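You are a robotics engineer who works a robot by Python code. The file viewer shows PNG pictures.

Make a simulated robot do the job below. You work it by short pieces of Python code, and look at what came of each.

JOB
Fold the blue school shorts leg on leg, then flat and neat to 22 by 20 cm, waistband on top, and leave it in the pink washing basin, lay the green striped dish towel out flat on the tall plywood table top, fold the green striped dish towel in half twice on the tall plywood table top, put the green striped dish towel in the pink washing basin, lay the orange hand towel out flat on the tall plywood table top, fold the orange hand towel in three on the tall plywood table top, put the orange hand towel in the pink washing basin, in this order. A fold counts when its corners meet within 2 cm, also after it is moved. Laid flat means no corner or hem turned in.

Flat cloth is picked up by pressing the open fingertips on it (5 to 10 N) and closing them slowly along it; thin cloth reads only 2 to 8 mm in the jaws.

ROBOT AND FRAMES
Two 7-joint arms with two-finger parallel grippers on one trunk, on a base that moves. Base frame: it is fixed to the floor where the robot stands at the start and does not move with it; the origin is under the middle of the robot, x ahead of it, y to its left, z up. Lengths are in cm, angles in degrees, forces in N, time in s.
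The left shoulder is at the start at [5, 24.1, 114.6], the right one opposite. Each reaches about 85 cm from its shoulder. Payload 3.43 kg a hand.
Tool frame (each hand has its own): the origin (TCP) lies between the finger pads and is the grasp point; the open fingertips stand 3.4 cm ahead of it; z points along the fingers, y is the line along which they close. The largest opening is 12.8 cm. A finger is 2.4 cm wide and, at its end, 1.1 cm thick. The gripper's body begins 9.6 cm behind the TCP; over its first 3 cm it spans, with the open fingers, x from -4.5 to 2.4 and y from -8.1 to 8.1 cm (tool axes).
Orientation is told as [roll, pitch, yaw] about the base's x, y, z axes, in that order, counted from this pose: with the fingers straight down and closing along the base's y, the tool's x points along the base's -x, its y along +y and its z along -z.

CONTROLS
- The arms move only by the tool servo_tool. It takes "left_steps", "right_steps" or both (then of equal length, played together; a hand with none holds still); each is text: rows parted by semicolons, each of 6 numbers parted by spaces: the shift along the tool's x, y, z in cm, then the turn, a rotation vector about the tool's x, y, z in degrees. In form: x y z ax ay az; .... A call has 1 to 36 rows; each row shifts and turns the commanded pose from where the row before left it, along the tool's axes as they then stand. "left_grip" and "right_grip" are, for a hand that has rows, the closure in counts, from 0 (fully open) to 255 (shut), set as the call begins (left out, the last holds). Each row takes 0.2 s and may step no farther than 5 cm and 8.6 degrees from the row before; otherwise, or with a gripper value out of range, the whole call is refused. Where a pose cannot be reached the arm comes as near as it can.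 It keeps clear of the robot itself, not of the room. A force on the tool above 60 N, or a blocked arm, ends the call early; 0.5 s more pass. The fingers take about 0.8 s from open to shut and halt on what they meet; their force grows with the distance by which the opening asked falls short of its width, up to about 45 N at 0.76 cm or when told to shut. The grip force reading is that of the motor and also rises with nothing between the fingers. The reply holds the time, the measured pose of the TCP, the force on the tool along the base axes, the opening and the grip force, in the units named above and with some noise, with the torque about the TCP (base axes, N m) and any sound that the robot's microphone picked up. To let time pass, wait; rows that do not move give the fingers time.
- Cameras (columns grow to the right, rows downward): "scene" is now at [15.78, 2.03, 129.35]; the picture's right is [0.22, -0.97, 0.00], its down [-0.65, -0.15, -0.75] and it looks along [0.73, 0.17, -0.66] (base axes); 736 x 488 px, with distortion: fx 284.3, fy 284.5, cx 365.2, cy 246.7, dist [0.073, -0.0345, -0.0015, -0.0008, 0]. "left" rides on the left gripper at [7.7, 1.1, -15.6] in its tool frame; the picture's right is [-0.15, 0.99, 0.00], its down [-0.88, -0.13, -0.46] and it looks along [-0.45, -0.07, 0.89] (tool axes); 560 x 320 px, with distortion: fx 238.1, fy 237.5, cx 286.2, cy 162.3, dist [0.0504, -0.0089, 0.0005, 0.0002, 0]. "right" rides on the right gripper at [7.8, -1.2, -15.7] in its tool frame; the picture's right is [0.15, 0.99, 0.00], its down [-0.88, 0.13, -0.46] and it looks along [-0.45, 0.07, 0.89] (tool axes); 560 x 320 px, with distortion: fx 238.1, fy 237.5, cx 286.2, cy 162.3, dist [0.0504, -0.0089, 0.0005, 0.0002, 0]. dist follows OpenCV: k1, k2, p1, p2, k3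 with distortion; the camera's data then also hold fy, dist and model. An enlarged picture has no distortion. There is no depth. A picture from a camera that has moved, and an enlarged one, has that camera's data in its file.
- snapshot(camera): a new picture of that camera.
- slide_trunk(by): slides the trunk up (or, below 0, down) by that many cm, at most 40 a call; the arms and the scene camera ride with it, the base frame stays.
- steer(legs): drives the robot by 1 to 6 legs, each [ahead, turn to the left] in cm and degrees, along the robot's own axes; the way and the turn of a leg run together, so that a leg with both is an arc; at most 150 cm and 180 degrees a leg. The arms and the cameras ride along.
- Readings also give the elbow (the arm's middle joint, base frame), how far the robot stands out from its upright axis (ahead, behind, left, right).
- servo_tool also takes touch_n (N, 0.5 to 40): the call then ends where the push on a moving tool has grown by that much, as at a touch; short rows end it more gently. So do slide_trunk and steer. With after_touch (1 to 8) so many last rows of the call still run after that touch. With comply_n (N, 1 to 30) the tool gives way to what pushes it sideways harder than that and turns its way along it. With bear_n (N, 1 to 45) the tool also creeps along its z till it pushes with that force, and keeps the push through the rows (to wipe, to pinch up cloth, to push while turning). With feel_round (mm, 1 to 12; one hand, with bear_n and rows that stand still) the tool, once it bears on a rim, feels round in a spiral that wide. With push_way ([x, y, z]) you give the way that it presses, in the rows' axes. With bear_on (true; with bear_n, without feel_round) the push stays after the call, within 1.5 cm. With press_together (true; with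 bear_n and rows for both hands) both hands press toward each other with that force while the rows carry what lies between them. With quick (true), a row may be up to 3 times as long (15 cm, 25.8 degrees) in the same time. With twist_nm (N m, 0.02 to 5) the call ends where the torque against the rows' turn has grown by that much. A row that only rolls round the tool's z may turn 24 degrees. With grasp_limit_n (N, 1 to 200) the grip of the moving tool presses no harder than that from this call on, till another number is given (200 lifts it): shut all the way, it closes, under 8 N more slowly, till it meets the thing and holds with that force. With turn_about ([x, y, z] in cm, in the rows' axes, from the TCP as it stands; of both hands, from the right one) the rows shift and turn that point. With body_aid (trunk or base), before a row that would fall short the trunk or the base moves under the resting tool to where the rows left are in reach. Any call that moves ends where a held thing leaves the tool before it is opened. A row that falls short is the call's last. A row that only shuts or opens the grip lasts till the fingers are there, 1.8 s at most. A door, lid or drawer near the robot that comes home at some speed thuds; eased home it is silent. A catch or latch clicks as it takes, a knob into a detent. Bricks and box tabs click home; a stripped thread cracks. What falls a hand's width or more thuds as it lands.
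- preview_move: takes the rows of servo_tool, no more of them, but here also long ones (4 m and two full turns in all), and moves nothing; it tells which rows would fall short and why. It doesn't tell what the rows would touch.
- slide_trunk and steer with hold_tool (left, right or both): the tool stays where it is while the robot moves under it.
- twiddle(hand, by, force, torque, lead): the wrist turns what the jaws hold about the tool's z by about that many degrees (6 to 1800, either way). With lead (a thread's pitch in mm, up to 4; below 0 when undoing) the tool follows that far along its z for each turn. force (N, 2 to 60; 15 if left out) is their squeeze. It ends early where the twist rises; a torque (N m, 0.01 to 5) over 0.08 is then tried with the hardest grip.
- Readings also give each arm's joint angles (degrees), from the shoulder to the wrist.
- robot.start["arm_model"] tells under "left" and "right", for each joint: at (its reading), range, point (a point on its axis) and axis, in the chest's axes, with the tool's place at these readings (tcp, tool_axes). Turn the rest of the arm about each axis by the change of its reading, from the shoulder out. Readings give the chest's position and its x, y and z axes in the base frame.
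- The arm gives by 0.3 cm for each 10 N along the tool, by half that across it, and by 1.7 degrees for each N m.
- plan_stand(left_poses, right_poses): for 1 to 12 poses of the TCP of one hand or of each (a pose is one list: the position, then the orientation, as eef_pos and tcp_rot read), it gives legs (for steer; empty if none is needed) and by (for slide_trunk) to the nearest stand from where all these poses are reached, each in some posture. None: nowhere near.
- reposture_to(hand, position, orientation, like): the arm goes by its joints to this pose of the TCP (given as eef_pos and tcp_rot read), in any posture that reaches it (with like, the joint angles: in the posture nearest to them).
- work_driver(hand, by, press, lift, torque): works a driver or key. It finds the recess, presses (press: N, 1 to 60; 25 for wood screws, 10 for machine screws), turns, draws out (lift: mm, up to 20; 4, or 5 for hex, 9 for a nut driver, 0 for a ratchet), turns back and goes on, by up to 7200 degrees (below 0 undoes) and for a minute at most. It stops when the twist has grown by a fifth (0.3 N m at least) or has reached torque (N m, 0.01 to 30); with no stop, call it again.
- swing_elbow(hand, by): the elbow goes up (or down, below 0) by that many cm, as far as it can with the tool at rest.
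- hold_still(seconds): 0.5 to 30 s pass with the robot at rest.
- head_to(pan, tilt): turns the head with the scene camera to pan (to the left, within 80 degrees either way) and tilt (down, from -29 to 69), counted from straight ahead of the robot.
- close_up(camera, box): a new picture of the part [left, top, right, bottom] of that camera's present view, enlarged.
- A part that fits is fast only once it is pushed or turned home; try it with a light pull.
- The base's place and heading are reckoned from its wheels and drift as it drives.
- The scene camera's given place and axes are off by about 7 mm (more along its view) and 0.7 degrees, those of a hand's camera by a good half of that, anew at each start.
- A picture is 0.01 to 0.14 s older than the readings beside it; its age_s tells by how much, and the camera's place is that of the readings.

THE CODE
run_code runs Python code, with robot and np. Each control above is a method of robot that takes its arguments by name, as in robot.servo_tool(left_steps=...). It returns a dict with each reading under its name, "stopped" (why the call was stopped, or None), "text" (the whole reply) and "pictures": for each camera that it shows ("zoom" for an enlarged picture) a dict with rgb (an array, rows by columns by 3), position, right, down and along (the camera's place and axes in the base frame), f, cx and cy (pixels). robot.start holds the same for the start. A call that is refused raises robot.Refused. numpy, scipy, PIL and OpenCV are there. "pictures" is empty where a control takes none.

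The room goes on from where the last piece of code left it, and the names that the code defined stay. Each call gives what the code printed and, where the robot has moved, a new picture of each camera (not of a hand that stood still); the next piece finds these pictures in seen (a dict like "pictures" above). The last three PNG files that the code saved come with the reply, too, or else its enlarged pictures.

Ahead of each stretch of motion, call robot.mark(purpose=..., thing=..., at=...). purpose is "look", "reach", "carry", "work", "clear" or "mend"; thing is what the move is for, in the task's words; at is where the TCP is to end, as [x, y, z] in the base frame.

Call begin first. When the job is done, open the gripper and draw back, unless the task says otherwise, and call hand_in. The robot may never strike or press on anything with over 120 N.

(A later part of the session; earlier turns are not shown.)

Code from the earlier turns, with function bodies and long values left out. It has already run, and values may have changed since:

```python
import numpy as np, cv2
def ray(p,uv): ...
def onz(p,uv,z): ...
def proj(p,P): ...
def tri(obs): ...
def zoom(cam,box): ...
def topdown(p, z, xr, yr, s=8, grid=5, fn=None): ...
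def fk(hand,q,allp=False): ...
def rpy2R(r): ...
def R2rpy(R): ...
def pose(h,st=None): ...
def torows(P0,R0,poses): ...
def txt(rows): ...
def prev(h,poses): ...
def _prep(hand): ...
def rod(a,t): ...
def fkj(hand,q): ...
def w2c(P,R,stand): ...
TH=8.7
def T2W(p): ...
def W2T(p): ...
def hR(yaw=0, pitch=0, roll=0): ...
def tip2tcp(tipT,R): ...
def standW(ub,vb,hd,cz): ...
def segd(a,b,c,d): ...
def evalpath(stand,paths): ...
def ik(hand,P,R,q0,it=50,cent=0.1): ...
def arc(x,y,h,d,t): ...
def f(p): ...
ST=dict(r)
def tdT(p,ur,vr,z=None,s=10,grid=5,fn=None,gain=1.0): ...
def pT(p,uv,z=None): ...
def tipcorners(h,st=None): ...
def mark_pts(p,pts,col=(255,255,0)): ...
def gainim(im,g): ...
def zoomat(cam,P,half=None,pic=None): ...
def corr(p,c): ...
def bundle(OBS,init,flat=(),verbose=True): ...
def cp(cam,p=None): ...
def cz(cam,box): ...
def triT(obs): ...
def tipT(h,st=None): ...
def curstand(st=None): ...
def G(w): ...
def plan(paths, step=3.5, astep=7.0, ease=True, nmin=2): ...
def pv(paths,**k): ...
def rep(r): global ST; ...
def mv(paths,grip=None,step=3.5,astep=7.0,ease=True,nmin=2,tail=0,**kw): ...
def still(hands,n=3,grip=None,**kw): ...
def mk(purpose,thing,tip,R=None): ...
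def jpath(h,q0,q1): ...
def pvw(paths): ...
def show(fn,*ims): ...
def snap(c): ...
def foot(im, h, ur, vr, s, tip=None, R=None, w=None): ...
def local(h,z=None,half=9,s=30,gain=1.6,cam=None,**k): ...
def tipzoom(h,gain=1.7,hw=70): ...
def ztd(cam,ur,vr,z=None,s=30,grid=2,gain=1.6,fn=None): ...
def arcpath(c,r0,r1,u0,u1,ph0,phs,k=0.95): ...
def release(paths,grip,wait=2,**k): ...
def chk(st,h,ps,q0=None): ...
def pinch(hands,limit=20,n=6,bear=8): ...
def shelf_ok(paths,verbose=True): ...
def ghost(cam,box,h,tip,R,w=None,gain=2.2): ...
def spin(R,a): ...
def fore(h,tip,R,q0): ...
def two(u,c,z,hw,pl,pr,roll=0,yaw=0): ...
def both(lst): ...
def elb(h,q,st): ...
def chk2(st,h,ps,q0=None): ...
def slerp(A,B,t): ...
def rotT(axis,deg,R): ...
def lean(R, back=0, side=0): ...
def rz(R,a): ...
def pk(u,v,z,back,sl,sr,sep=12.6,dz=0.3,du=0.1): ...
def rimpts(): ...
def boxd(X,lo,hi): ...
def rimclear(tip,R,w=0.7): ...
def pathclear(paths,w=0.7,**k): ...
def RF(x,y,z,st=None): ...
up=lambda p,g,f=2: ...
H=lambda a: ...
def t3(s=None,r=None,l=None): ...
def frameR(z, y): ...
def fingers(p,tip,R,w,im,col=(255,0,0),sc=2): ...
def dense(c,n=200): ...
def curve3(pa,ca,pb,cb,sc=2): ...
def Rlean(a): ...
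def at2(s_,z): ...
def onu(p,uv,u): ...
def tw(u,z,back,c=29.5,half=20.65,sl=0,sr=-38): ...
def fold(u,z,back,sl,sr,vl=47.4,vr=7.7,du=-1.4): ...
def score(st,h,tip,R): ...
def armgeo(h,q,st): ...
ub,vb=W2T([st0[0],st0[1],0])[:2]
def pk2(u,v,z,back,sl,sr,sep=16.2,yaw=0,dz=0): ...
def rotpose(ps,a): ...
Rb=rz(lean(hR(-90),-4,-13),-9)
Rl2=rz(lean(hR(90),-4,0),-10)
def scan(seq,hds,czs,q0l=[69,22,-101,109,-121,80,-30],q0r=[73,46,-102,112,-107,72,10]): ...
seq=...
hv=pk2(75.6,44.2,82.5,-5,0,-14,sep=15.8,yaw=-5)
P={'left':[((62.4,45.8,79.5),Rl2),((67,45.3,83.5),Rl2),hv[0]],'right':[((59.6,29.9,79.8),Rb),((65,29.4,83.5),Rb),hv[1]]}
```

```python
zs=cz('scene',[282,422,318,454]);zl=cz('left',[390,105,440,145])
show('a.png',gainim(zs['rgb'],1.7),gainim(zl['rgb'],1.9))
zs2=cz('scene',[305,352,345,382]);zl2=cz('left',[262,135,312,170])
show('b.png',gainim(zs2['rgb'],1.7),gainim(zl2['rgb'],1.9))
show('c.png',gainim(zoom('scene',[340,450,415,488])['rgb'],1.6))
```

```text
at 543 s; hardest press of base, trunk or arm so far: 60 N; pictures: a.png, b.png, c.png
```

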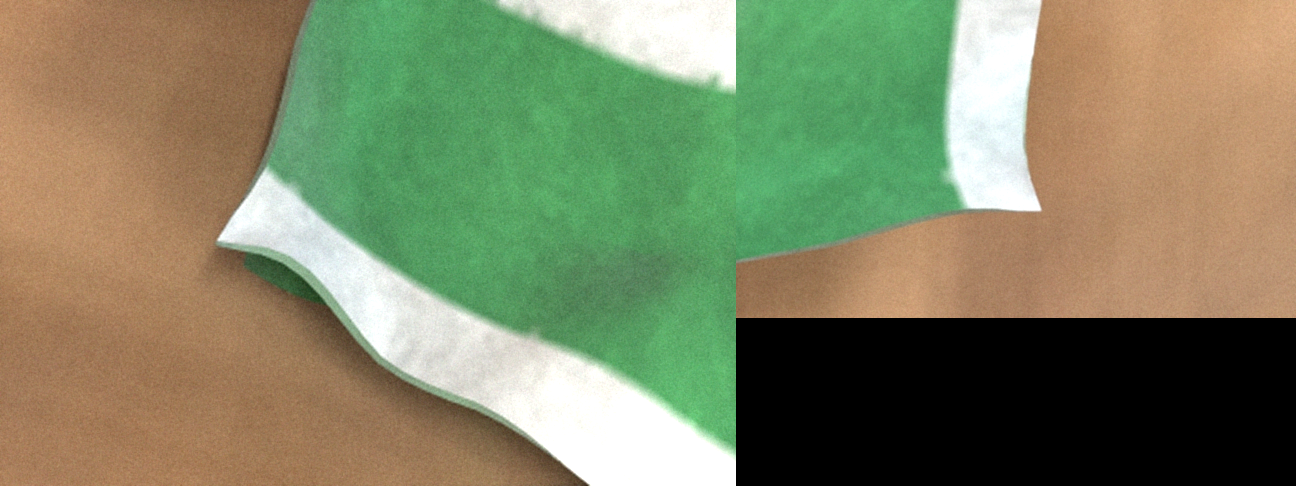

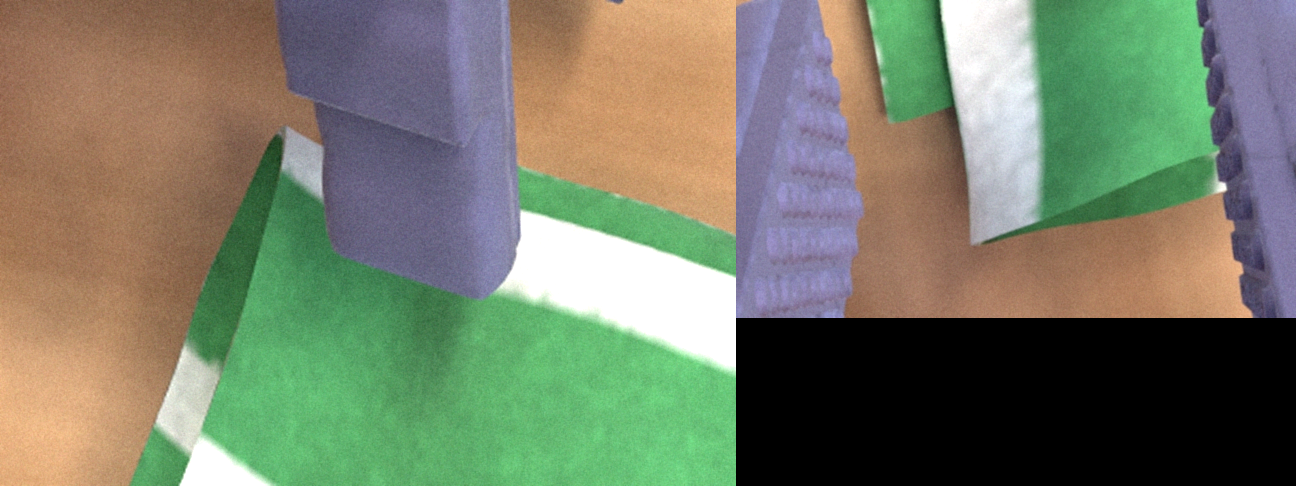

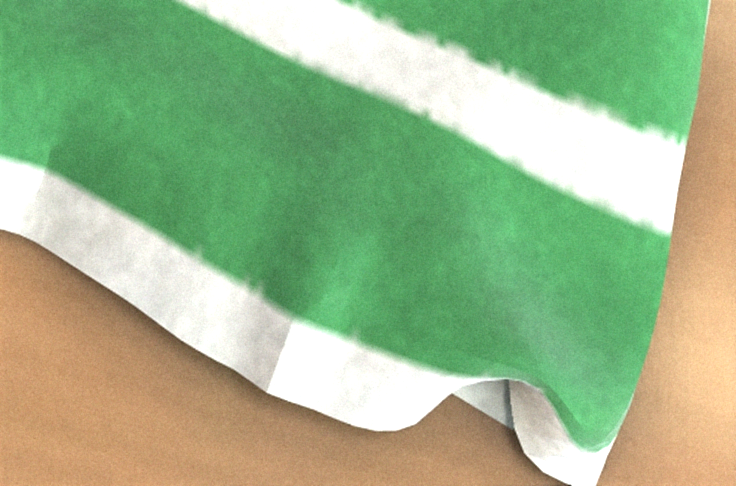

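```python
print('top near',triT([(zs,(217,243)),(zl,(1041-736,210))]))
for z in (76.2,76.5,76.9):print('green',z,pT(zs,(243,262),z))
print('far upper',triT([(zs2,(285,127)),(zl2,(972-736,243))]))
for z in (76.5,77.0):print('far lower',z,pT(zl2,(888-736,122),z))
```

```text
top near (array([61.94, 47.97, 78.87]), array([0.05, 0.05]))
green 76.2 [[62.39 48.25 76.2 ]]
green 76.5 [[62.33 48.17 76.5 ]]
green 76.9 [[62.24 48.06 76.9 ]]
far upper (array([76.73, 48.13, 77.6 ]), array([0.03, 0.03]))
far lower 76.5 [[77.41 46.74 76.5 ]]
far lower 77.0 [[77.38 46.53 77.  ]]
at 543 s; hardest press of base, trunk or arm so far: 60 N; pictures: none, as the robot has not moved
```

```python
zs=cz('scene',[280,400,400,480]);zl=cz('left',[340,0,450,150]);zr=cz('right',[130,0,200,140])
show('a.png',gainim(zs['rgb'],1.45));show('b.png',gainim(zl['rgb'],1.7));show('c.png',gainim(zr['rgb'],2.0))
print(W2T(zs['position']),W2T(zl['position']),W2T(zr['position']))
```

```text
[ 49.36575249  32.31177809 135.83075025] [ 75.59423704  36.17613964 101.95158949] [ 75.32363558  31.07786695 102.96610673]
at 543 s; hardest press of base, trunk or arm so far: 60 N; pictures: a.png, b.png, c.png
```

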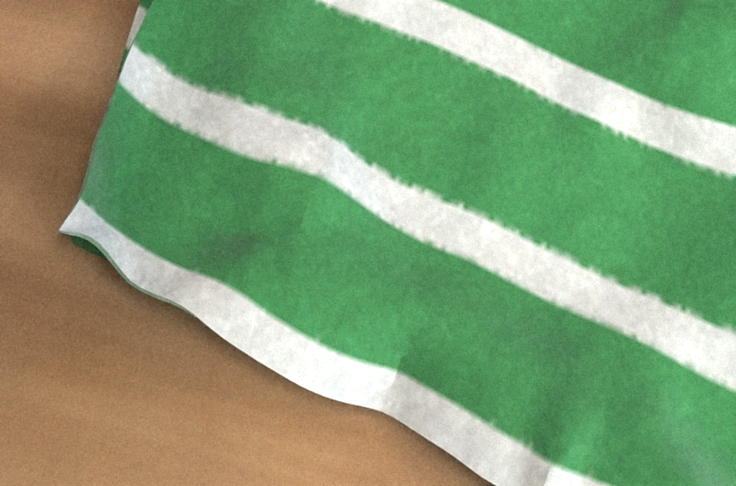

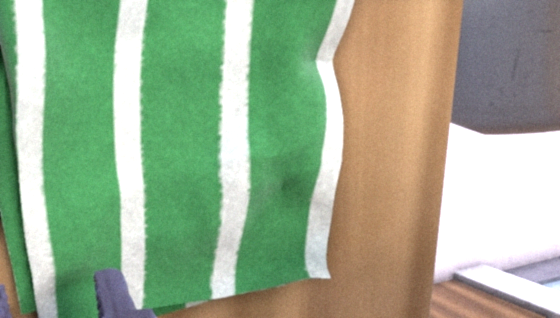

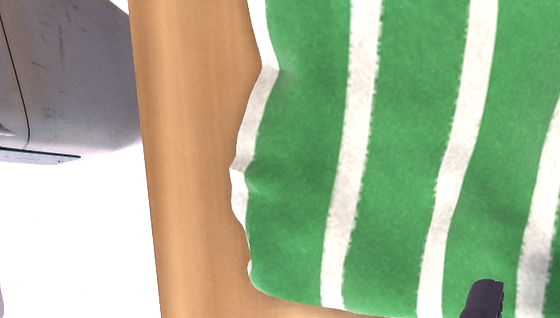

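```python
print('hem')
_=curve3(zs,[(61,232),(95,246),(125,283),(190,313),(260,360),(330,400),(380,408),(440,450)],zl,[(331,279),(327,260),(330,230),(336,190),(343,150),(343,120),(338,85),(332,60),(340,35),(354,3)],sc=1)
print('stripe near side')
_=curve3(zs,[(117,80),(160,117),(220,148),(280,163),(325,176),(400,227)],zl,[(212,298),(213,270),(217,235),(224,205),(222,170),(219,130),(221,60),(227,5)],sc=1)
```

```text
hem
(61, 232) [61.94 47.86 78.74] [0.03 0.03]
(95, 246) [61.9  46.9  78.48] [0.01 0.01]
(125, 283) [61.39 45.89 77.85] [0.02 0.02]
(190, 313) [61.12 43.87 77.9 ] [0.02 0.02]
(260, 360) [60.62 41.71 77.49] [0.03 0.03]
(330, 400) [60.35 39.71 76.63] [0.02 0.02]
(380, 408) [60.52 38.38 76.39] [0. 0.]
(440, 450) [59.91 36.51 76.89] [0.01 0.01]
stripe near side
(117, 80) [66.82 48.7  75.66] [0.02 0.02]
(160, 117) [66.34 47.23 74.99] [0.02 0.02]
(220, 148) [65.89 45.08 75.2 ] [0.03 0.03]
(280, 163) [65.74 43.04 75.76] [0.01 0.01]
(325, 176) [65.72 41.6  75.72] [0.03 0.03]
(400, 227) [65.2  39.23 74.72] [0.03 0.03]
at 543 s; hardest press of base, trunk or arm so far: 60 N; pictures: none, as the robot has not moved
```

```python
def camT(h,tip,R):
    off={'left':[7.7,1.1,-15.6],'right':[7.8,-1.2,-15.7]}[h];return W2T(tip2tcp(tip,R)+R@off).round(1)
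for tip,R in [((57,53,80),rz(lean(hR(90),52,0),-5)),((57,54,80),rz(lean(hR(90),55,0),-30)),((58,55,80),rz(lean(hR(90),58,0),-45)),((60,54,80),hR(-6,15,-52))]:
    P={'left':[((68,48,84),slerp(pose('left')[1],R,.35)),(tip,R)]}
    print(camT('left',tip,R),pv(P),min(pathclear(P,w=3.6)['left']));chk2(curstand(),'left',P['left'])
```

```text
[40.7 46.7 90.8] 10 rows: left hand would fall short: row 6, 7, 8, 9, 10 (row 6: joint 4 at its end (1 is at the shoulder); short by 2.4 cm and 6.0 degrees; no clear posture reaches the last pose from here; it does with the base -10.0 cm ahead and 0.0 to the left; it does with the tool turned by [-6.0, -11.0, -8.0] degrees about the base axes; with body_aid the robot looks for a place from which the rows are in reach) 8.0
   l [68 48 84] err 0.0/0.0 [  70   47  -94  132 -126   81  -16] elbow [ 53.  77. 113.] wrist [ 61.  49. 110.]
   l [57 53 80] err 0.1/0.1 [ -66    4    2  141 -155   25 -117] elbow [  8.  52. 106.] wrist [36. 55. 97.]
[39.1 55.4 90. ] 11 rows: left hand would fall short: row 6, 7, 8, 9, 10, 11 (row 6: joint 4 at its end (1 is at the shoulder); short by 0.7 cm and 2.0 degrees; another posture of the arm reaches the last pose; with body_aid the robot looks for a place from which the rows are in reach) 8.2
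   l [68 48 84] err 0.0/0.0 [  65   53  -87  132 -125   77  -30] elbow [ 50.  79. 112.] wrist [ 61.  51. 110.]
   l [57 54 80] err 2.9/9.0 [  84  107 -147  135 -164    0  -63] elbow [ 23.  82. 120.] wrist [38. 65. 95.]
[40.7 61.4 89.1] 12 rows: left hand would fall short: row 9 (row 9: joint 5 at its end (1 is at the shoulder); short by 0.8 cm and 3.0 degrees; another posture of the arm reaches the last pose; with body_aid the robot looks for a place from which the rows are in reach) 7.8
   l [68 48 84] err 0.0/0.0 [  61   56  -83  132 -123   73  -38] elbow [ 48.  80. 112.] wrist [ 61.  53. 110.]
   l [58 55 80] err 0.0/0.0 [  29   91 -100  123 -126  -22 -104] elbow [ 31.  84. 119.] wrist [42. 71. 94.]
[51.5 70.6 88.5] 17 rows: left hand would fall short: row 14, 15, 16 (row 14: joint 7 at its end (1 is at the shoulder); short by 0.5 cm and 3.0 degrees; another posture of the arm reaches the last pose; with body_aid the robot looks for a place from which the rows are in reach) 0.6
   l [68 48 84] err 0.0/0.0 [  60   57  -80  128 -113   69  -66] elbow [ 48.  80. 112.] wrist [ 64.  55. 110.]
   l [60 54 80] err 1.7/20.7 [ -22   51    4  116  -92   78 -172] elbow [ 26.  76. 102.] wrist [58. 76. 96.]
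at 543 s; hardest press of base, trunk or arm so far: 60 N; pictures: scene
```

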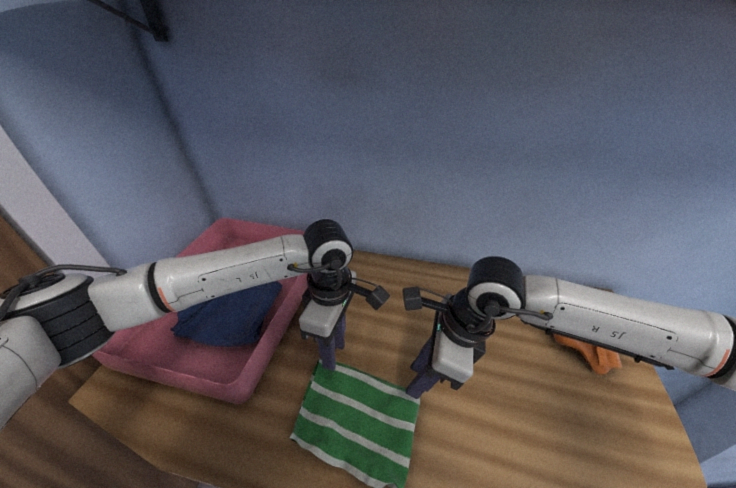

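```python
res=[]
st=curstand();C=np.array([62,47,77.])
for yaw in (30,15,0,-15):
  for pitch in (30,38,46):
    for tip in ((64,52,81),(67,52,81),(70,50,81),(70,44,81),(67,46,81)):
      for side in (0,12,22):
        R=lean(hR(yaw),pitch,side)
        q,e,a,el=ik('left',*w2c(tip2tcp(tip,R),R,st),np.array([66,45,-90,125,-125,70,-90.]),it=60)
        if e<0.1 and a<0.3 and q[3]<140 and abs(q[4])<160 and abs(q[6])<165 and q[5]>8 and rimclear(tip,R,3.6)>2:
            c=camT('left',tip,R);d=c-C;res.append((round(np.degrees(np.arctan2(d[2],np.hypot(d[0],d[1]))),1),yaw,pitch,side,tip,c,q.round()))
res.sort(key=lambda x:x[0])
for r_ in res[:12]:print(r_)
```

```text
(np.float64(26.0), -15, 46, 22, (64, 52, 81), array([47.2, 62. , 87.3]), array([ -42.,   60.,   -9.,  136., -160.,   26., -159.]))
(np.float64(27.0), 0, 46, 22, (64, 52, 81), array([46.3, 60.1, 87.4]), array([ -43.,   56.,   -7.,  136., -154.,   28., -152.]))
(np.float64(28.4), -15, 46, 22, (67, 52, 81), array([50.2, 62. , 87.3]), array([ -29.,   62.,  -18.,  134., -158.,   29., -156.]))
(np.float64(28.8), 15, 46, 22, (64, 52, 81), array([45.7, 58.3, 87.9]), array([ -43.,   52.,   -4.,  136., -149.,   30., -144.]))
(np.float64(29.7), 0, 46, 22, (67, 52, 81), array([49.3, 60.1, 87.4]), array([ -31.,   58.,  -14.,  134., -153.,   30., -148.]))
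(np.float64(31.7), -15, 38, 22, (64, 52, 81), array([48.2, 62. , 89.6]), array([ -26.,   72.,  -22.,  138., -156.,   32., -145.]))
(np.float64(31.9), 30, 46, 22, (64, 52, 81), array([45.5, 56.4, 88.8]), array([ -44.,   48.,   -2.,  136., -145.,   32., -136.]))
(np.float64(32.0), 15, 46, 22, (67, 52, 81), array([48.7, 58.3, 87.9]), array([ -33.,   54.,  -11.,  134., -149.,   32., -140.]))
(np.float64(33.0), 0, 38, 22, (64, 52, 81), array([47.3, 60.1, 89.8]), array([ -29.,   69.,  -18.,  138., -153.,   34., -135.]))
(np.float64(33.3), -15, 46, 22, (70, 50, 81), array([53.2, 60. , 87.3]), array([ -14.,   59.,  -29.,  131., -159.,   34., -153.]))
(np.float64(34.3), -15, 38, 22, (67, 52, 81), array([51.2, 62. , 89.6]), array([  11.,   77.,  -58.,  134., -160.,   31., -132.]))
(np.float64(35.2), 0, 46, 22, (70, 50, 81), array([52.3, 58.1, 87.4]), array([ -18.,   55.,  -24.,  131., -155.,   36., -146.]))
at 543 s; hardest press of base, trunk or arm so far: 60 N; pictures: none, as the robot has not moved
```

```python
RL,RR=hv[0][1],hv[1][1]
mk('reach','green striped dish towel',(73.7,28.1,76.5),RR)
P={'left':[((75.8,44.3,80.5),RL),((75.9,44.3,79.8),RL),((75.9,44.3,79.5),RL)],'right':[((74.0,30.1,78.6),RR),((73.9,30.0,77.05),RR),((73.7,28.1,77.0),RR)]}
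print(pv(P))
mv(P,step=1.1)
show('b.png',ztd('left',(56,82),(30,54),z=77,s=28,gain=1.9),local('right',half=7,s=45,gain=1.9,z=76.8))
show('a.png',gainim(zoom('scene',[280,350,440,488])['rgb'],1.6))
```

```text
4 rows: every row is in reach
t=544.4 stop=None
  L tip [75.88 44.31 79.53] w=3.58 gf=0.1 F=[-2.3  2.8  1.4] q=[  64   24  -80   89 -110   92  -40]
  R tip [73.6  28.16 76.94] w=3.60 gf=0.0 F=[-0.9 -2.1 -0.6] q=[  63   35  -89  103 -108   68   -8]
  * left joints allow a turn about the tool's z of: [130.0, -230.0]
  * right joints allow a turn about the tool's z of: [220.0, -160.0]
  * hardest press of base, trunk or arm so far: 60 N
  * stops so far: 2
at 544 s; hardest press of base, trunk or arm so far: 60 N; pictures: scene, right, left, b.png, a.png
```

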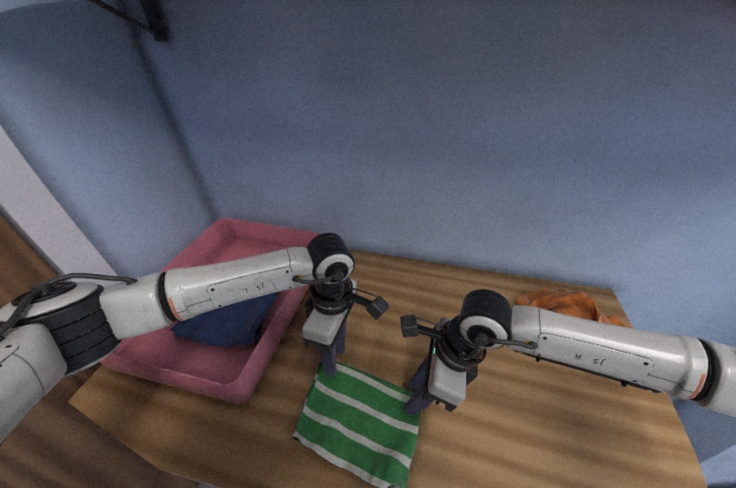

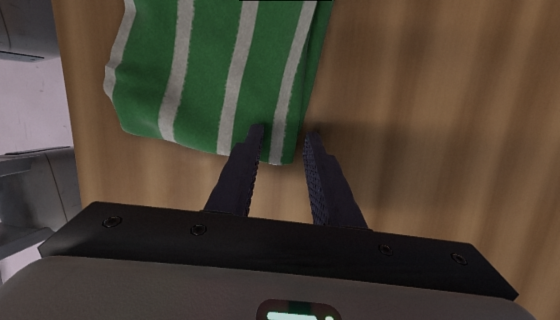

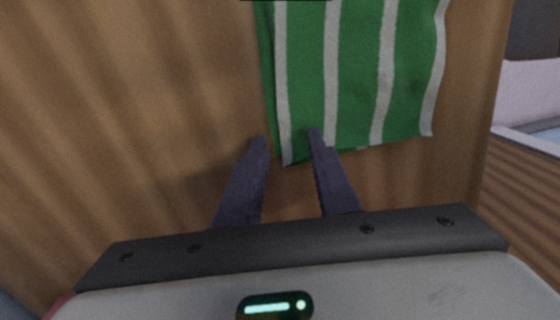

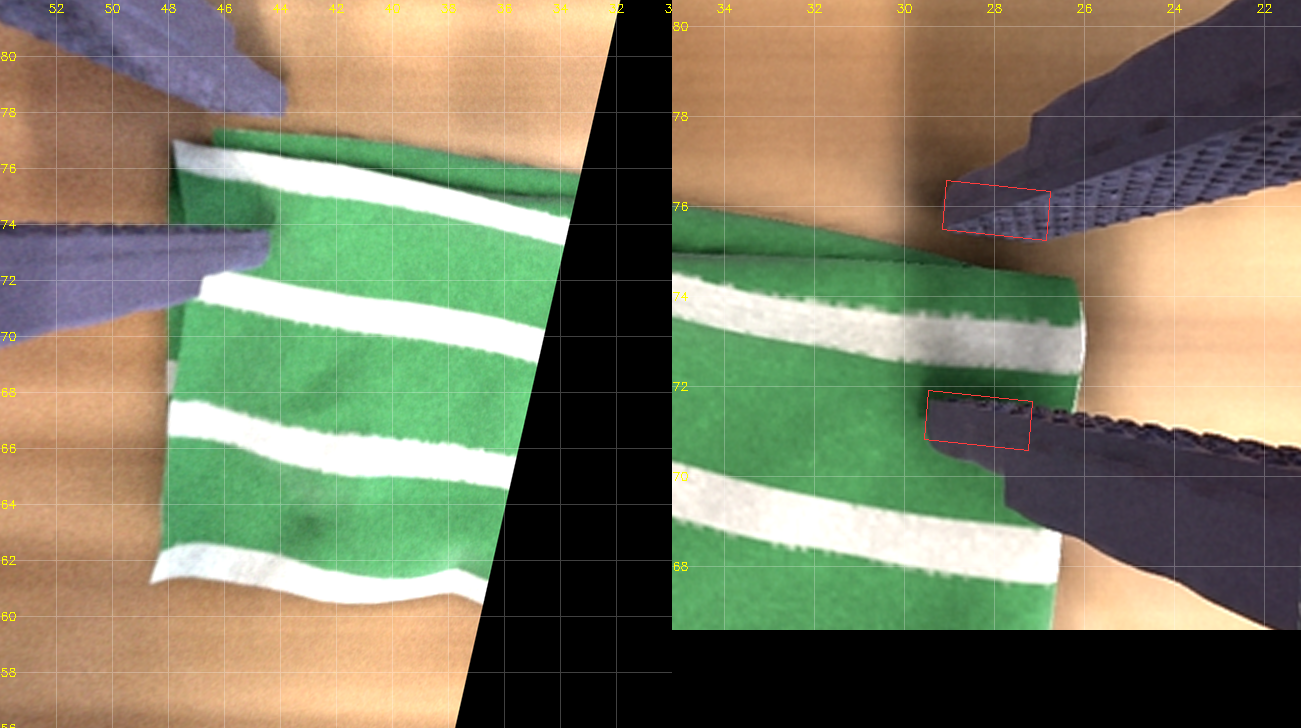

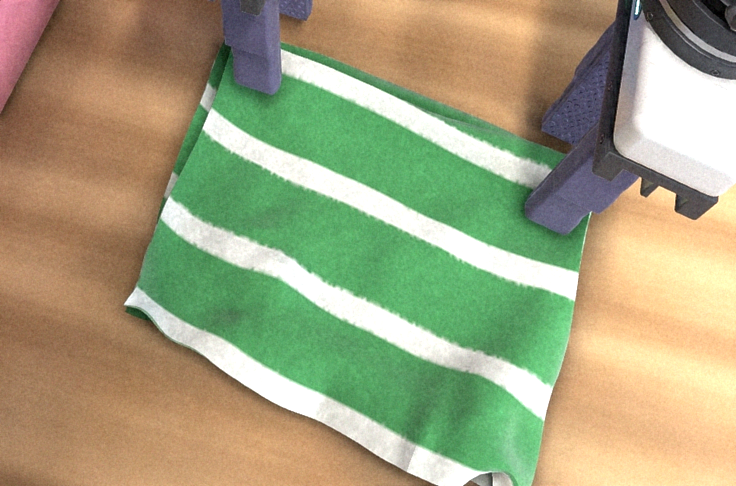

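```python
mk('reach','green striped dish towel',(74.7,44.2,76.3),RL)
mv({'left':[((76.0,44.1,77.0),RL)],'right':[((73.6,28.0,76.95),RR)]},step=1.3)
mv({'left':[((76.0,44.1,75.9),RL)],'right':[((73.6,27.9,76.1),RR)]},step=0.5,ease=False,touch_n=6)
still(['left','right'],n=4,bear_n=9)
rl=np.zeros((12,6));rl[:10,1]=0.135;rr=-rl
rep(robot.servo_tool(left_steps=txt(rl),right_steps=txt(rr),left_grip=255,right_grip=255,bear_n=9,grasp_limit_n=7.5))
still(['left','right'],n=2,grip={'left':0,'right':0},grasp_limit_n=16)
show('b.png',tipzoom('left',1.7,55),tipzoom('right',1.9,55))
show('a.png',gainim(zoom('scene',[280,350,440,488])['rgb'],1.6))
```

```text
t=545.6 stop=None
  L tip [76.   44.07 76.95] w=3.58 gf=0.1 F=[-1.   0.8 -1.5] q=[  62   23  -82   86 -112   88  -41]
  R tip [73.66 27.96 77.04] w=3.60 gf=0.0 F=[-2.1 -2.9  0.2] q=[  63   35  -89  104 -108   68   -8]
  * left joints allow a turn about the tool's z of: [130.0, -240.0]
  * right joints allow a turn about the tool's z of: [220.0, -160.0]
  * hardest press of base, trunk or arm so far: 60 N
  * stops so far: 2
t=546.8 stop=stopped in row 3 (right hand): the force on the tool changed by as much as was asked; the commanded pose now lies on the row's line, as far along as the tool got
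  L tip [76.01 44.08 76.37] w=3.58 gf=0.1 F=[-1.3  1.3 -0.8] q=[  62   23  -82   85 -112   88  -41]
  R tip [73.53 27.95 76.55] w=3.60 gf=0.1 F=[-0.7 -1.3  0.4] q=[  62   35  -89  103 -109   68   -8]
  * left joints allow a turn about the tool's z of: [130.0, -240.0]
  * right joints allow a turn about the tool's z of: [220.0, -160.0]
  * hardest press of base, trunk or arm so far: 60 N
  * stops so far: 2
  * stopped in row 3 (right hand): the force on the tool changed by as much as was asked; the commanded pose now lies on the row's line, as far along as the tool got
t=547.8 stop=None
  L tip [76.03 44.09 76.25] w=3.58 gf=0.2 F=[-0.8  0.7 10.7] q=[  62   23  -82   86 -112   87  -41]
  R tip [73.58 27.96 76.51] w=3.60 gf=0.0 F=[-1.9 -3.3  8.9] q=[  62   35  -89  103 -109   68   -8]
  * left joints allow a turn about the tool's z of: [130.0, -240.0]
  * right joints allow a turn about the tool's z of: [220.0, -160.0]
  * hardest press of base, trunk or arm so far: 60 N
  * stops so far: 2
t=550.7 stop=None
  L tip [74.7  44.13 76.33] w=1.25 gf=7.3 F=[ 2.2 -1.1  9.2] q=[  61   24  -82   89 -112   88  -39]
  R tip [72.33 28.33 76.58] w=0.95 gf=7.1 F=[ 1.  -3.1  9. ] q=[  62   35  -89  105 -110   68   -6]
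  * left joints allow a turn about the tool's z of: [130.0, -240.0]
  * right joints allow a turn about the tool's z of: [220.0, -170.0]
  * hardest press of base, trunk or arm so far: 60 N
  * stops so far: 2
t=551.5 stop=None
  L tip [74.72 44.1  76.39] w=0.97 gf=13.2 F=[ 1.2 -1.2  8.4] q=[  61   24  -82   89 -112   88  -39]
  R tip [72.3  28.31 76.59] w=0.65 gf=15.1 F=[ 1.  -1.9  9.7] q=[  62   35  -89  105 -110   68   -6]
  * left joints allow a turn about the tool's z of: [130.0, -240.0]
  * right joints allow a turn about the tool's z of: [220.0, -170.0]
  * hardest press of base, trunk or arm so far: 60 N
  * stops so far: 2
at 552 s; hardest press of base, trunk or arm so far: 60 N; pictures: scene, right, left, b.png, a.png
```

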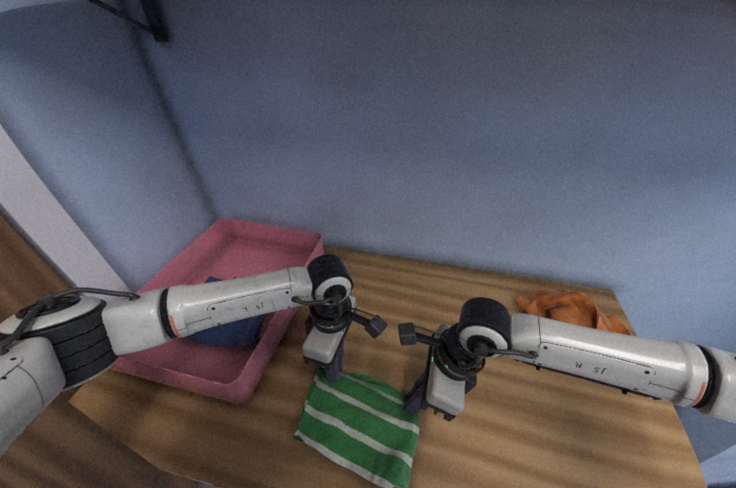

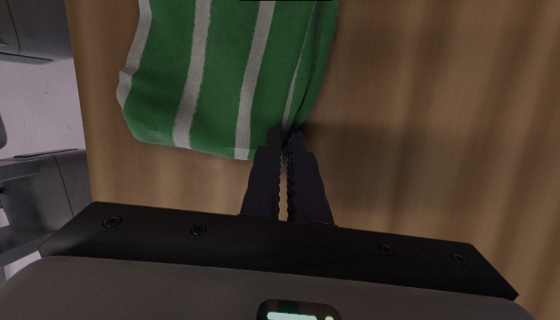

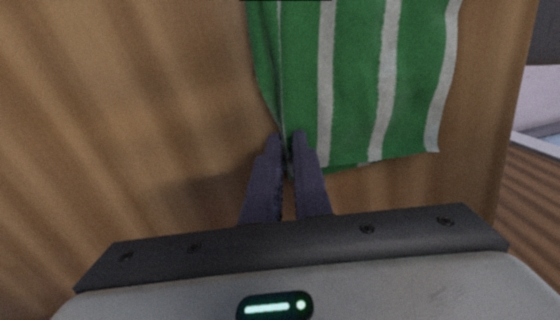

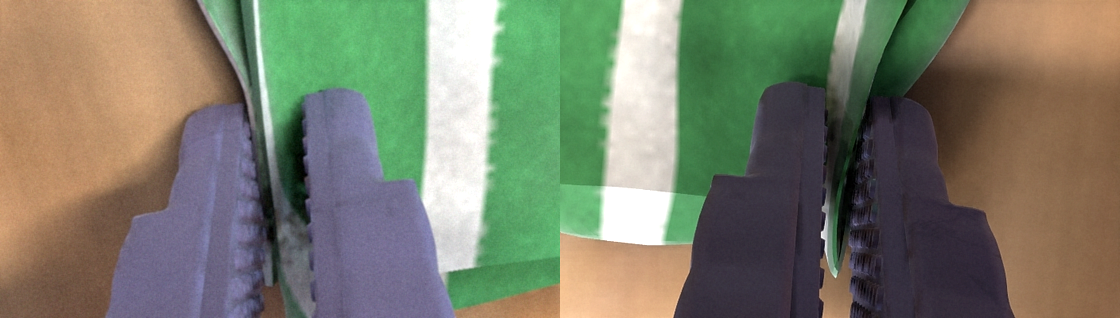

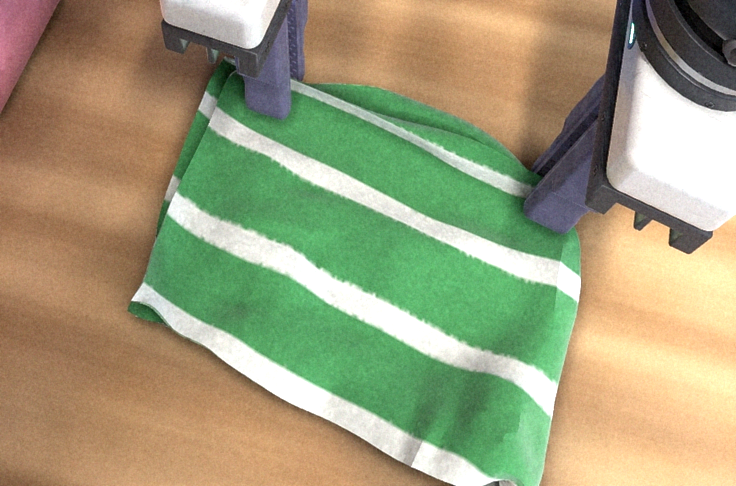

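```python
tl,tr=tipT('left'),tipT('right')
SEP=float(np.linalg.norm((tl-tr)[:2]));YAW=float(np.degrees(np.arctan2((tr-tl)[0],(tl-tr)[1])));print(SEP,YAW)
seq=[pk2(73.2,44.3,80,-4,0,-14,sep=SEP,yaw=YAW,dz=0.2),pk2(68.5,45,88,-2,0,-14,sep=SEP,yaw=YAW,dz=0.2),pk2(70,47,98.5,3,0,-14,sep=SEP,yaw=YAW,dz=0.2)]
P=both(seq);print(pv(P),shelf_ok(P))
mk('carry','green striped dish towel',(88.7,81.5,80.8),seq[-1][0][1])
mv(P,step=2.5)
show('a.png',gainim(zoom('scene',[230,300,450,488])['rgb'],1.7))
show('b.png',tipzoom('left',1.9,80),tipzoom('right',2.0,80))
```

```text
15.974370097127464 -8.713438961455788
highest point under the shelf: 126.8
8 rows: every row is in reach True
t=554.3 stop=None
  L tip [69.97 47.09 98.02] w=0.38 gf=16.8 F=[-1.2  1.4 -0.2] q=[ 84  38 -75 119 -91 102 -27]
  R tip [67.42 31.22 98.2 ] w=0.38 gf=15.6 F=[-0.6 -1.1 -0.7] q=[ 82  28 -74 128 -97  92  24]
  * left joints allow a turn about the tool's z of: [140.0, -200.0]
  * right joints allow a turn about the tool's z of: [150.0, -190.0]
  * hardest press of base, trunk or arm so far: 60 N
  * stops so far: 2
at 557 s; hardest press of base, trunk or arm so far: 60 N; pictures: scene, right, left, a.png, b.png
```

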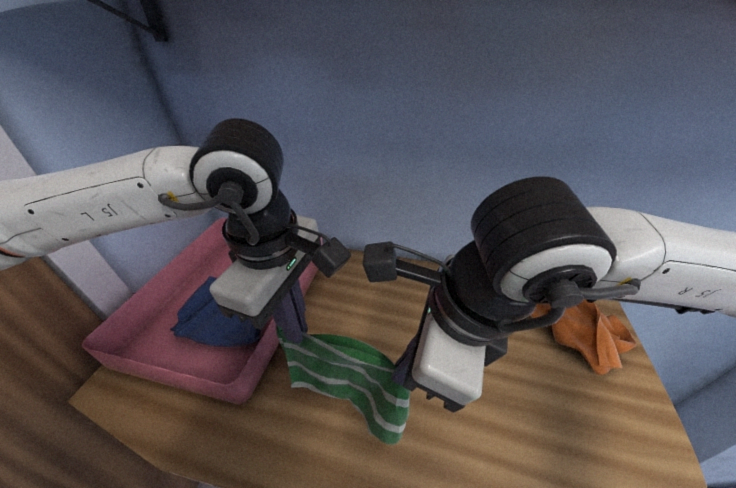

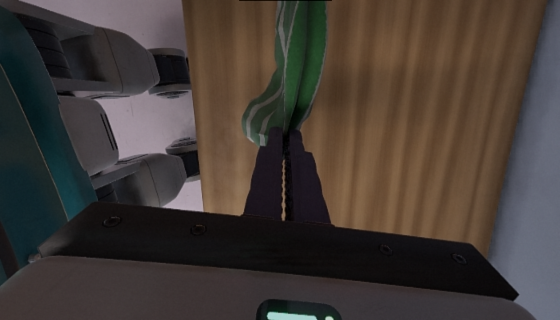

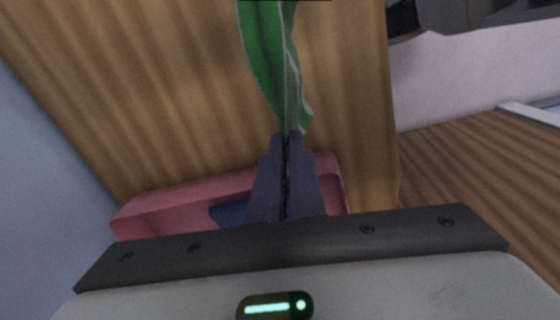

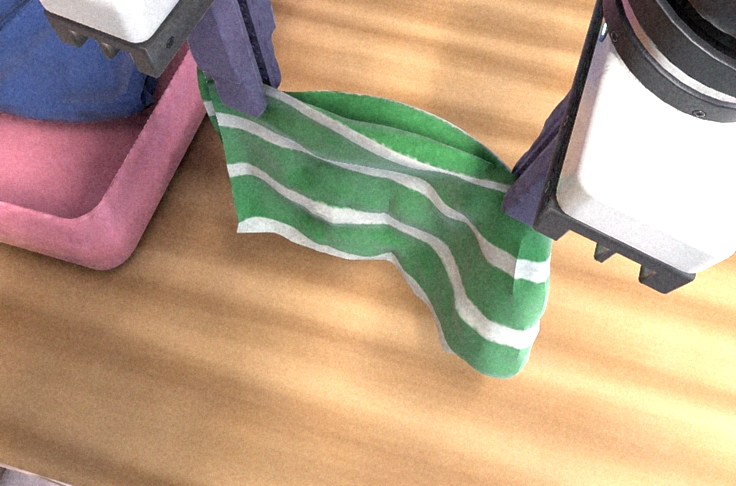

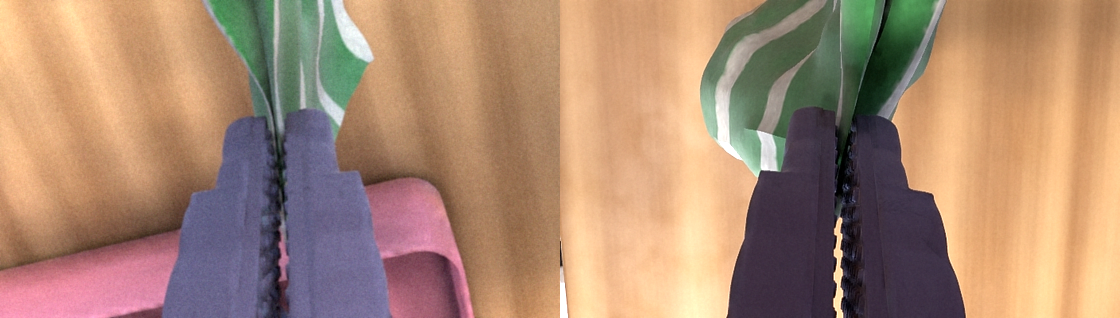

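```python
zs=cz('scene',[270,335,340,405]);zl=cz('left',[245,60,335,145]);zr=cz('right',[235,0,345,150])
show('a.png',gainim(zs['rgb'],1.7));show('b.png',gainim(zl['rgb'],2.0),gainim(zr['rgb'],2.2))
print(W2T(zs['position']),W2T(zl['position']),W2T(zr['position']))
```

```text
[ 49.3657311   32.31182392 135.85069977] [ 66.85675723  39.25830568 117.56113499] [ 65.75885989  34.35492096 118.56532343]
at 557 s; hardest press of base, trunk or arm so far: 60 N; pictures: a.png, b.png
```

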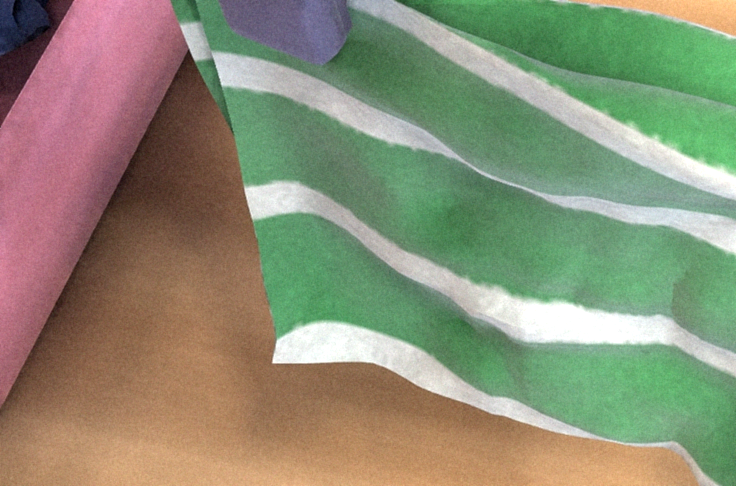

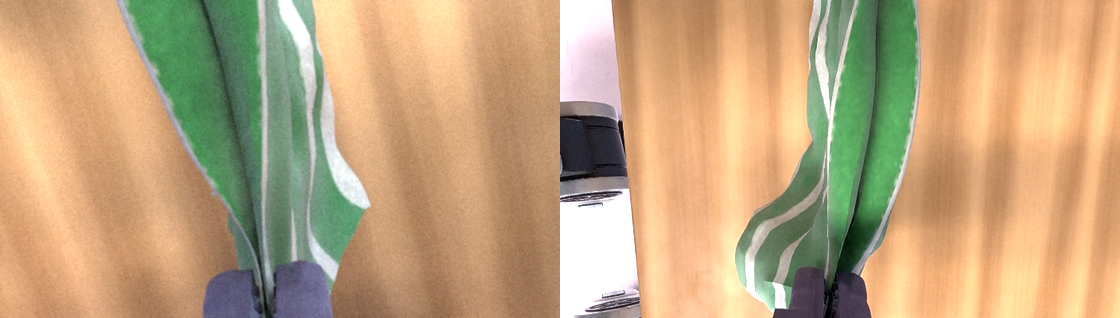

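```python
print('top corner',triT([(zs,(273,363)),(zl,(371,207))]))
gs=snap('scene')
sh0=ztd('scene',(64,104),(56,94),z=78.5,s=18,gain=2.2)
rep(robot.steer(legs=[[0,25-(curstand()[2]-TH)]]))
print(curstand()[2]-TH)
show('a.png',sh0,ztd('scene',(64,104),(56,94),z=78.5,s=18,gain=2.2))
```

```text
top corner (array([67.25, 48.97, 85.51]), array([0.12, 0.12]))
t=558.6 stop=None
  L tip [62.9  56.9  97.97] w=0.38 gf=16.4 F=[-1.2  0.8  1.3] q=[ 84  38 -75 119 -91 101 -27]
  R tip [65.21 41.08 98.15] w=0.38 gf=15.5 F=[-1.7 -2.6 -0.7] q=[ 82  28 -75 128 -97  92  24]
  * hardest press of base, trunk or arm so far: 60 N
  * stops so far: 2
25.136270451436243
at 560 s; hardest press of base, trunk or arm so far: 60 N; pictures: scene, right, left, a.png
```

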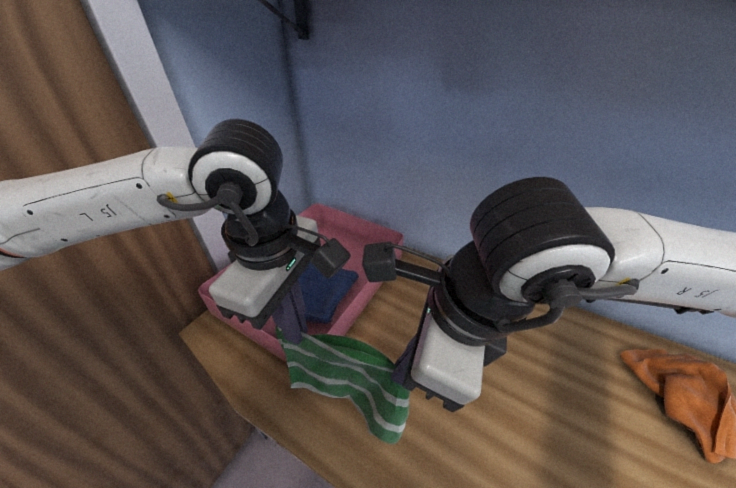

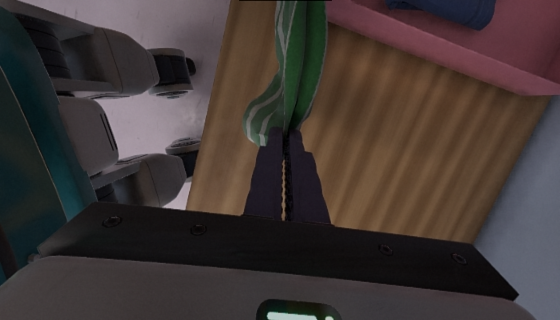

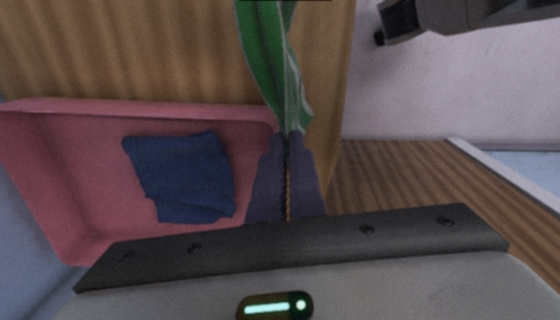

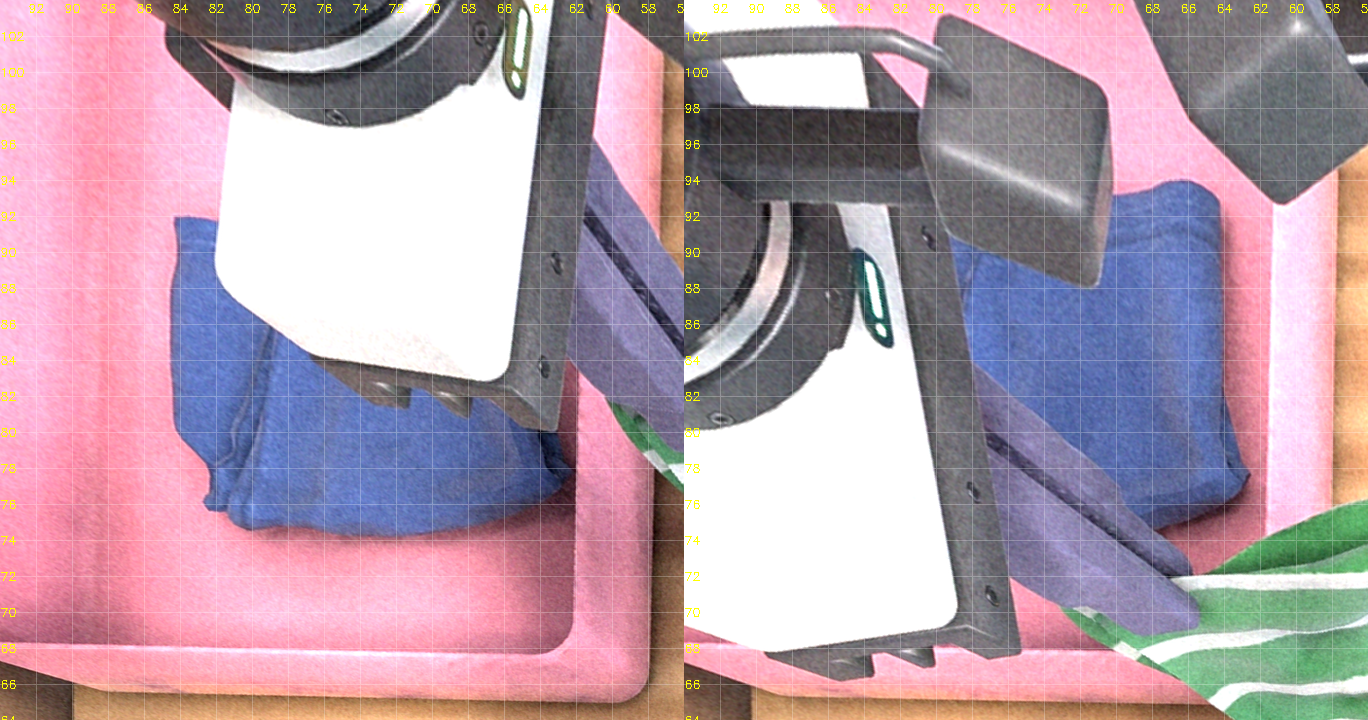

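```python
def pg(u,v,z,back,sl,sr,yaw=0): return pk2(u,v,z,back,sl,sr,sep=SEP,yaw=yaw,dz=0.2)
seqA=[pg(68.5,68,99.5,7,0,-14,4),pg(74,79.5,98.5,10,0,-14),pg(75.3,80.1,93.8,11,0,-14)]
seqB=[pg(79,80.1,91.4,13,0,-14),pg(85.6,80.1,87.0,20,0,-14),pg(90.6,80.1,81.0,27,0,-14)]
brush=[pg(95,80.1,81.2,37,0,-14)]
scan(seqA+seqB+brush,(25,),(120.7,),ST['left_joint angles'],ST['right_joint angles'])
print(pv(both(seqA+seqB)));print(shelf_ok(both(seqA+seqB)))
print([(rimclear(*a,0.5),rimclear(*b,0.5),rimclear(*b,3.5)) for a,b in seqA+seqB+brush])
```

```text
heading 25 chest 120.7
   l [68.5 68.  99.5] err 0.0/0.0 [100  48 -92 104 -87  88 -55] elbow [ 39.  82. 124.] wrist [ 65.  68. 126.]
   l [74.  79.5 98.5] err 0.0/0.0 [ 98  47 -94  79 -86  83 -82] elbow [ 39.  81. 124.] wrist [ 69.  79. 125.]
   l [75.3 80.1 93.8] err 0.0/0.0 [ 92  45 -93  76 -90  77 -84] elbow [ 40.  81. 121.] wrist [ 70.  80. 120.]
   l [79.  80.1 91.4] err 0.0/0.0 [ 87  40 -91  68 -92  74 -87] elbow [ 43.  80. 120.] wrist [ 73.  80. 118.]
   l [85.6 80.1 87. ] err 0.0/0.0 [ 81  30 -88  53 -94  63 -92] elbow [ 47.  77. 116.] wrist [ 76.  80. 112.]
   l [90.6 80.1 81. ] err 0.0/0.0 [  73   20  -84   34  -92   50 -104] elbow [ 50.  73. 112.] wrist [ 78.  80. 105.]
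   l [95.  80.1 81.2] err 0.0/0.0 [  70   14  -79   23  -88   40 -115] elbow [ 52.  70. 111.] wrist [ 79.  80. 103.]
   r [69.6 52.1 99.7] err 0.0/0.0 [ 99  13 -90 103 -93  79  21] elbow [ 78.  17. 126.] wrist [ 67.  45. 126.]
   r [74.  63.5 98.7] err 0.0/0.0 [ 98  -7 -94  69 -93  76  11] elbow [ 73.  27. 125.] wrist [ 69.  57. 124.]
   r [75.3 64.1 94. ] err 0.0/0.0 [ 93  -8 -96  66 -99  74  10] elbow [ 73.  28. 122.] wrist [ 70.  58. 120.]
   r [79.  64.1 91.6] err 0.0/0.0 [  89   -8  -96   60 -102   72    5] elbow [ 73.  28. 120.] wrist [ 73.  58. 117.]
   r [85.6 64.1 87.2] err 0.0/0.0 [  83  -10  -98   50 -111   65   -1] elbow [ 72.  28. 117.] wrist [ 77.  58. 112.]
   r [90.6 64.1 81.2] err 0.0/0.0 [  75  -16 -101   33 -119   55   -6] elbow [ 70.  30. 113.] wrist [ 79.  58. 105.]
   r [95.  64.1 81.4] err 0.0/0.0 [  73  -20 -106   24 -125   49   -5] elbow [ 68.  32. 112.] wrist [ 79.  58. 102.]
16 rows: every row is in reach
highest point under the shelf: 129.6
True
[(np.float64(15.6), np.float64(17.1), np.float64(17.0)), (np.float64(15.9), np.float64(14.7), np.float64(14.5)), (np.float64(12.6), np.float64(10.4), np.float64(10.1)), (np.float64(13.1), np.float64(8.2), np.float64(7.9)), (np.float64(11.2), np.float64(4.7), np.float64(4.4)), (np.float64(9.2), np.float64(2.4), np.float64(2.3)), (np.float64(8.1), np.float64(2.2), np.float64(2.0))]
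at 560 s; hardest press of base, trunk or arm so far: 60 N; pictures: scene
```

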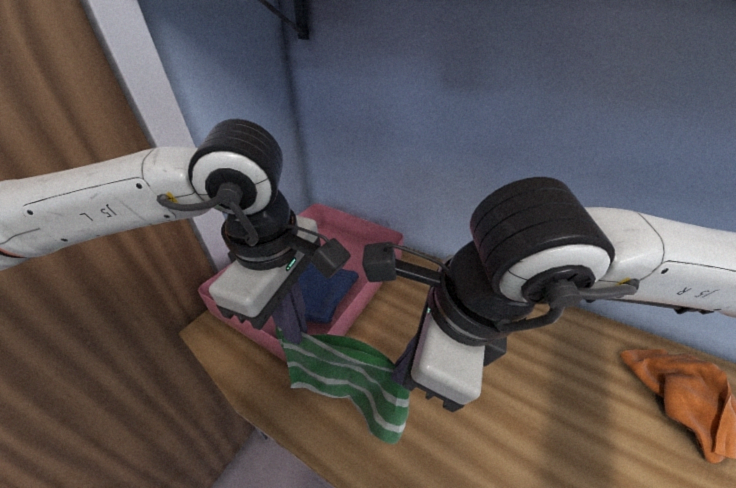

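```python
mk('carry','green striped dish towel',*seqB[-1][0])
mv(both(seqA),step=2.6)
show('a.png',gainim(zoom('scene',[190,200,400,380])['rgb'],2.0))
show('b.png',tipzoom('left',2.3,90),tipzoom('right',2.3,90))
```

```text
t=562.9 stop=None
  L tip [75.31 80.19 93.8 ] w=0.38 gf=16.4 F=[-1.9 -0.2  0.1] q=[  80   44  -74   76 -101   86  -85]
  R tip [75.34 64.16 93.97] w=0.38 gf=15.8 F=[-0.3 -2.3  1.3] q=[  85   -8  -85   66 -110   81    8]
  * left joints allow a turn about the tool's z of: [80.0, -260.0]
  * right joints allow a turn about the tool's z of: [170.0, -180.0]
  * hardest press of base, trunk or arm so far: 60 N
  * stops so far: 2
at 564 s; hardest press of base, trunk or arm so far: 60 N; pictures: scene, right, left, a.png, b.png
```

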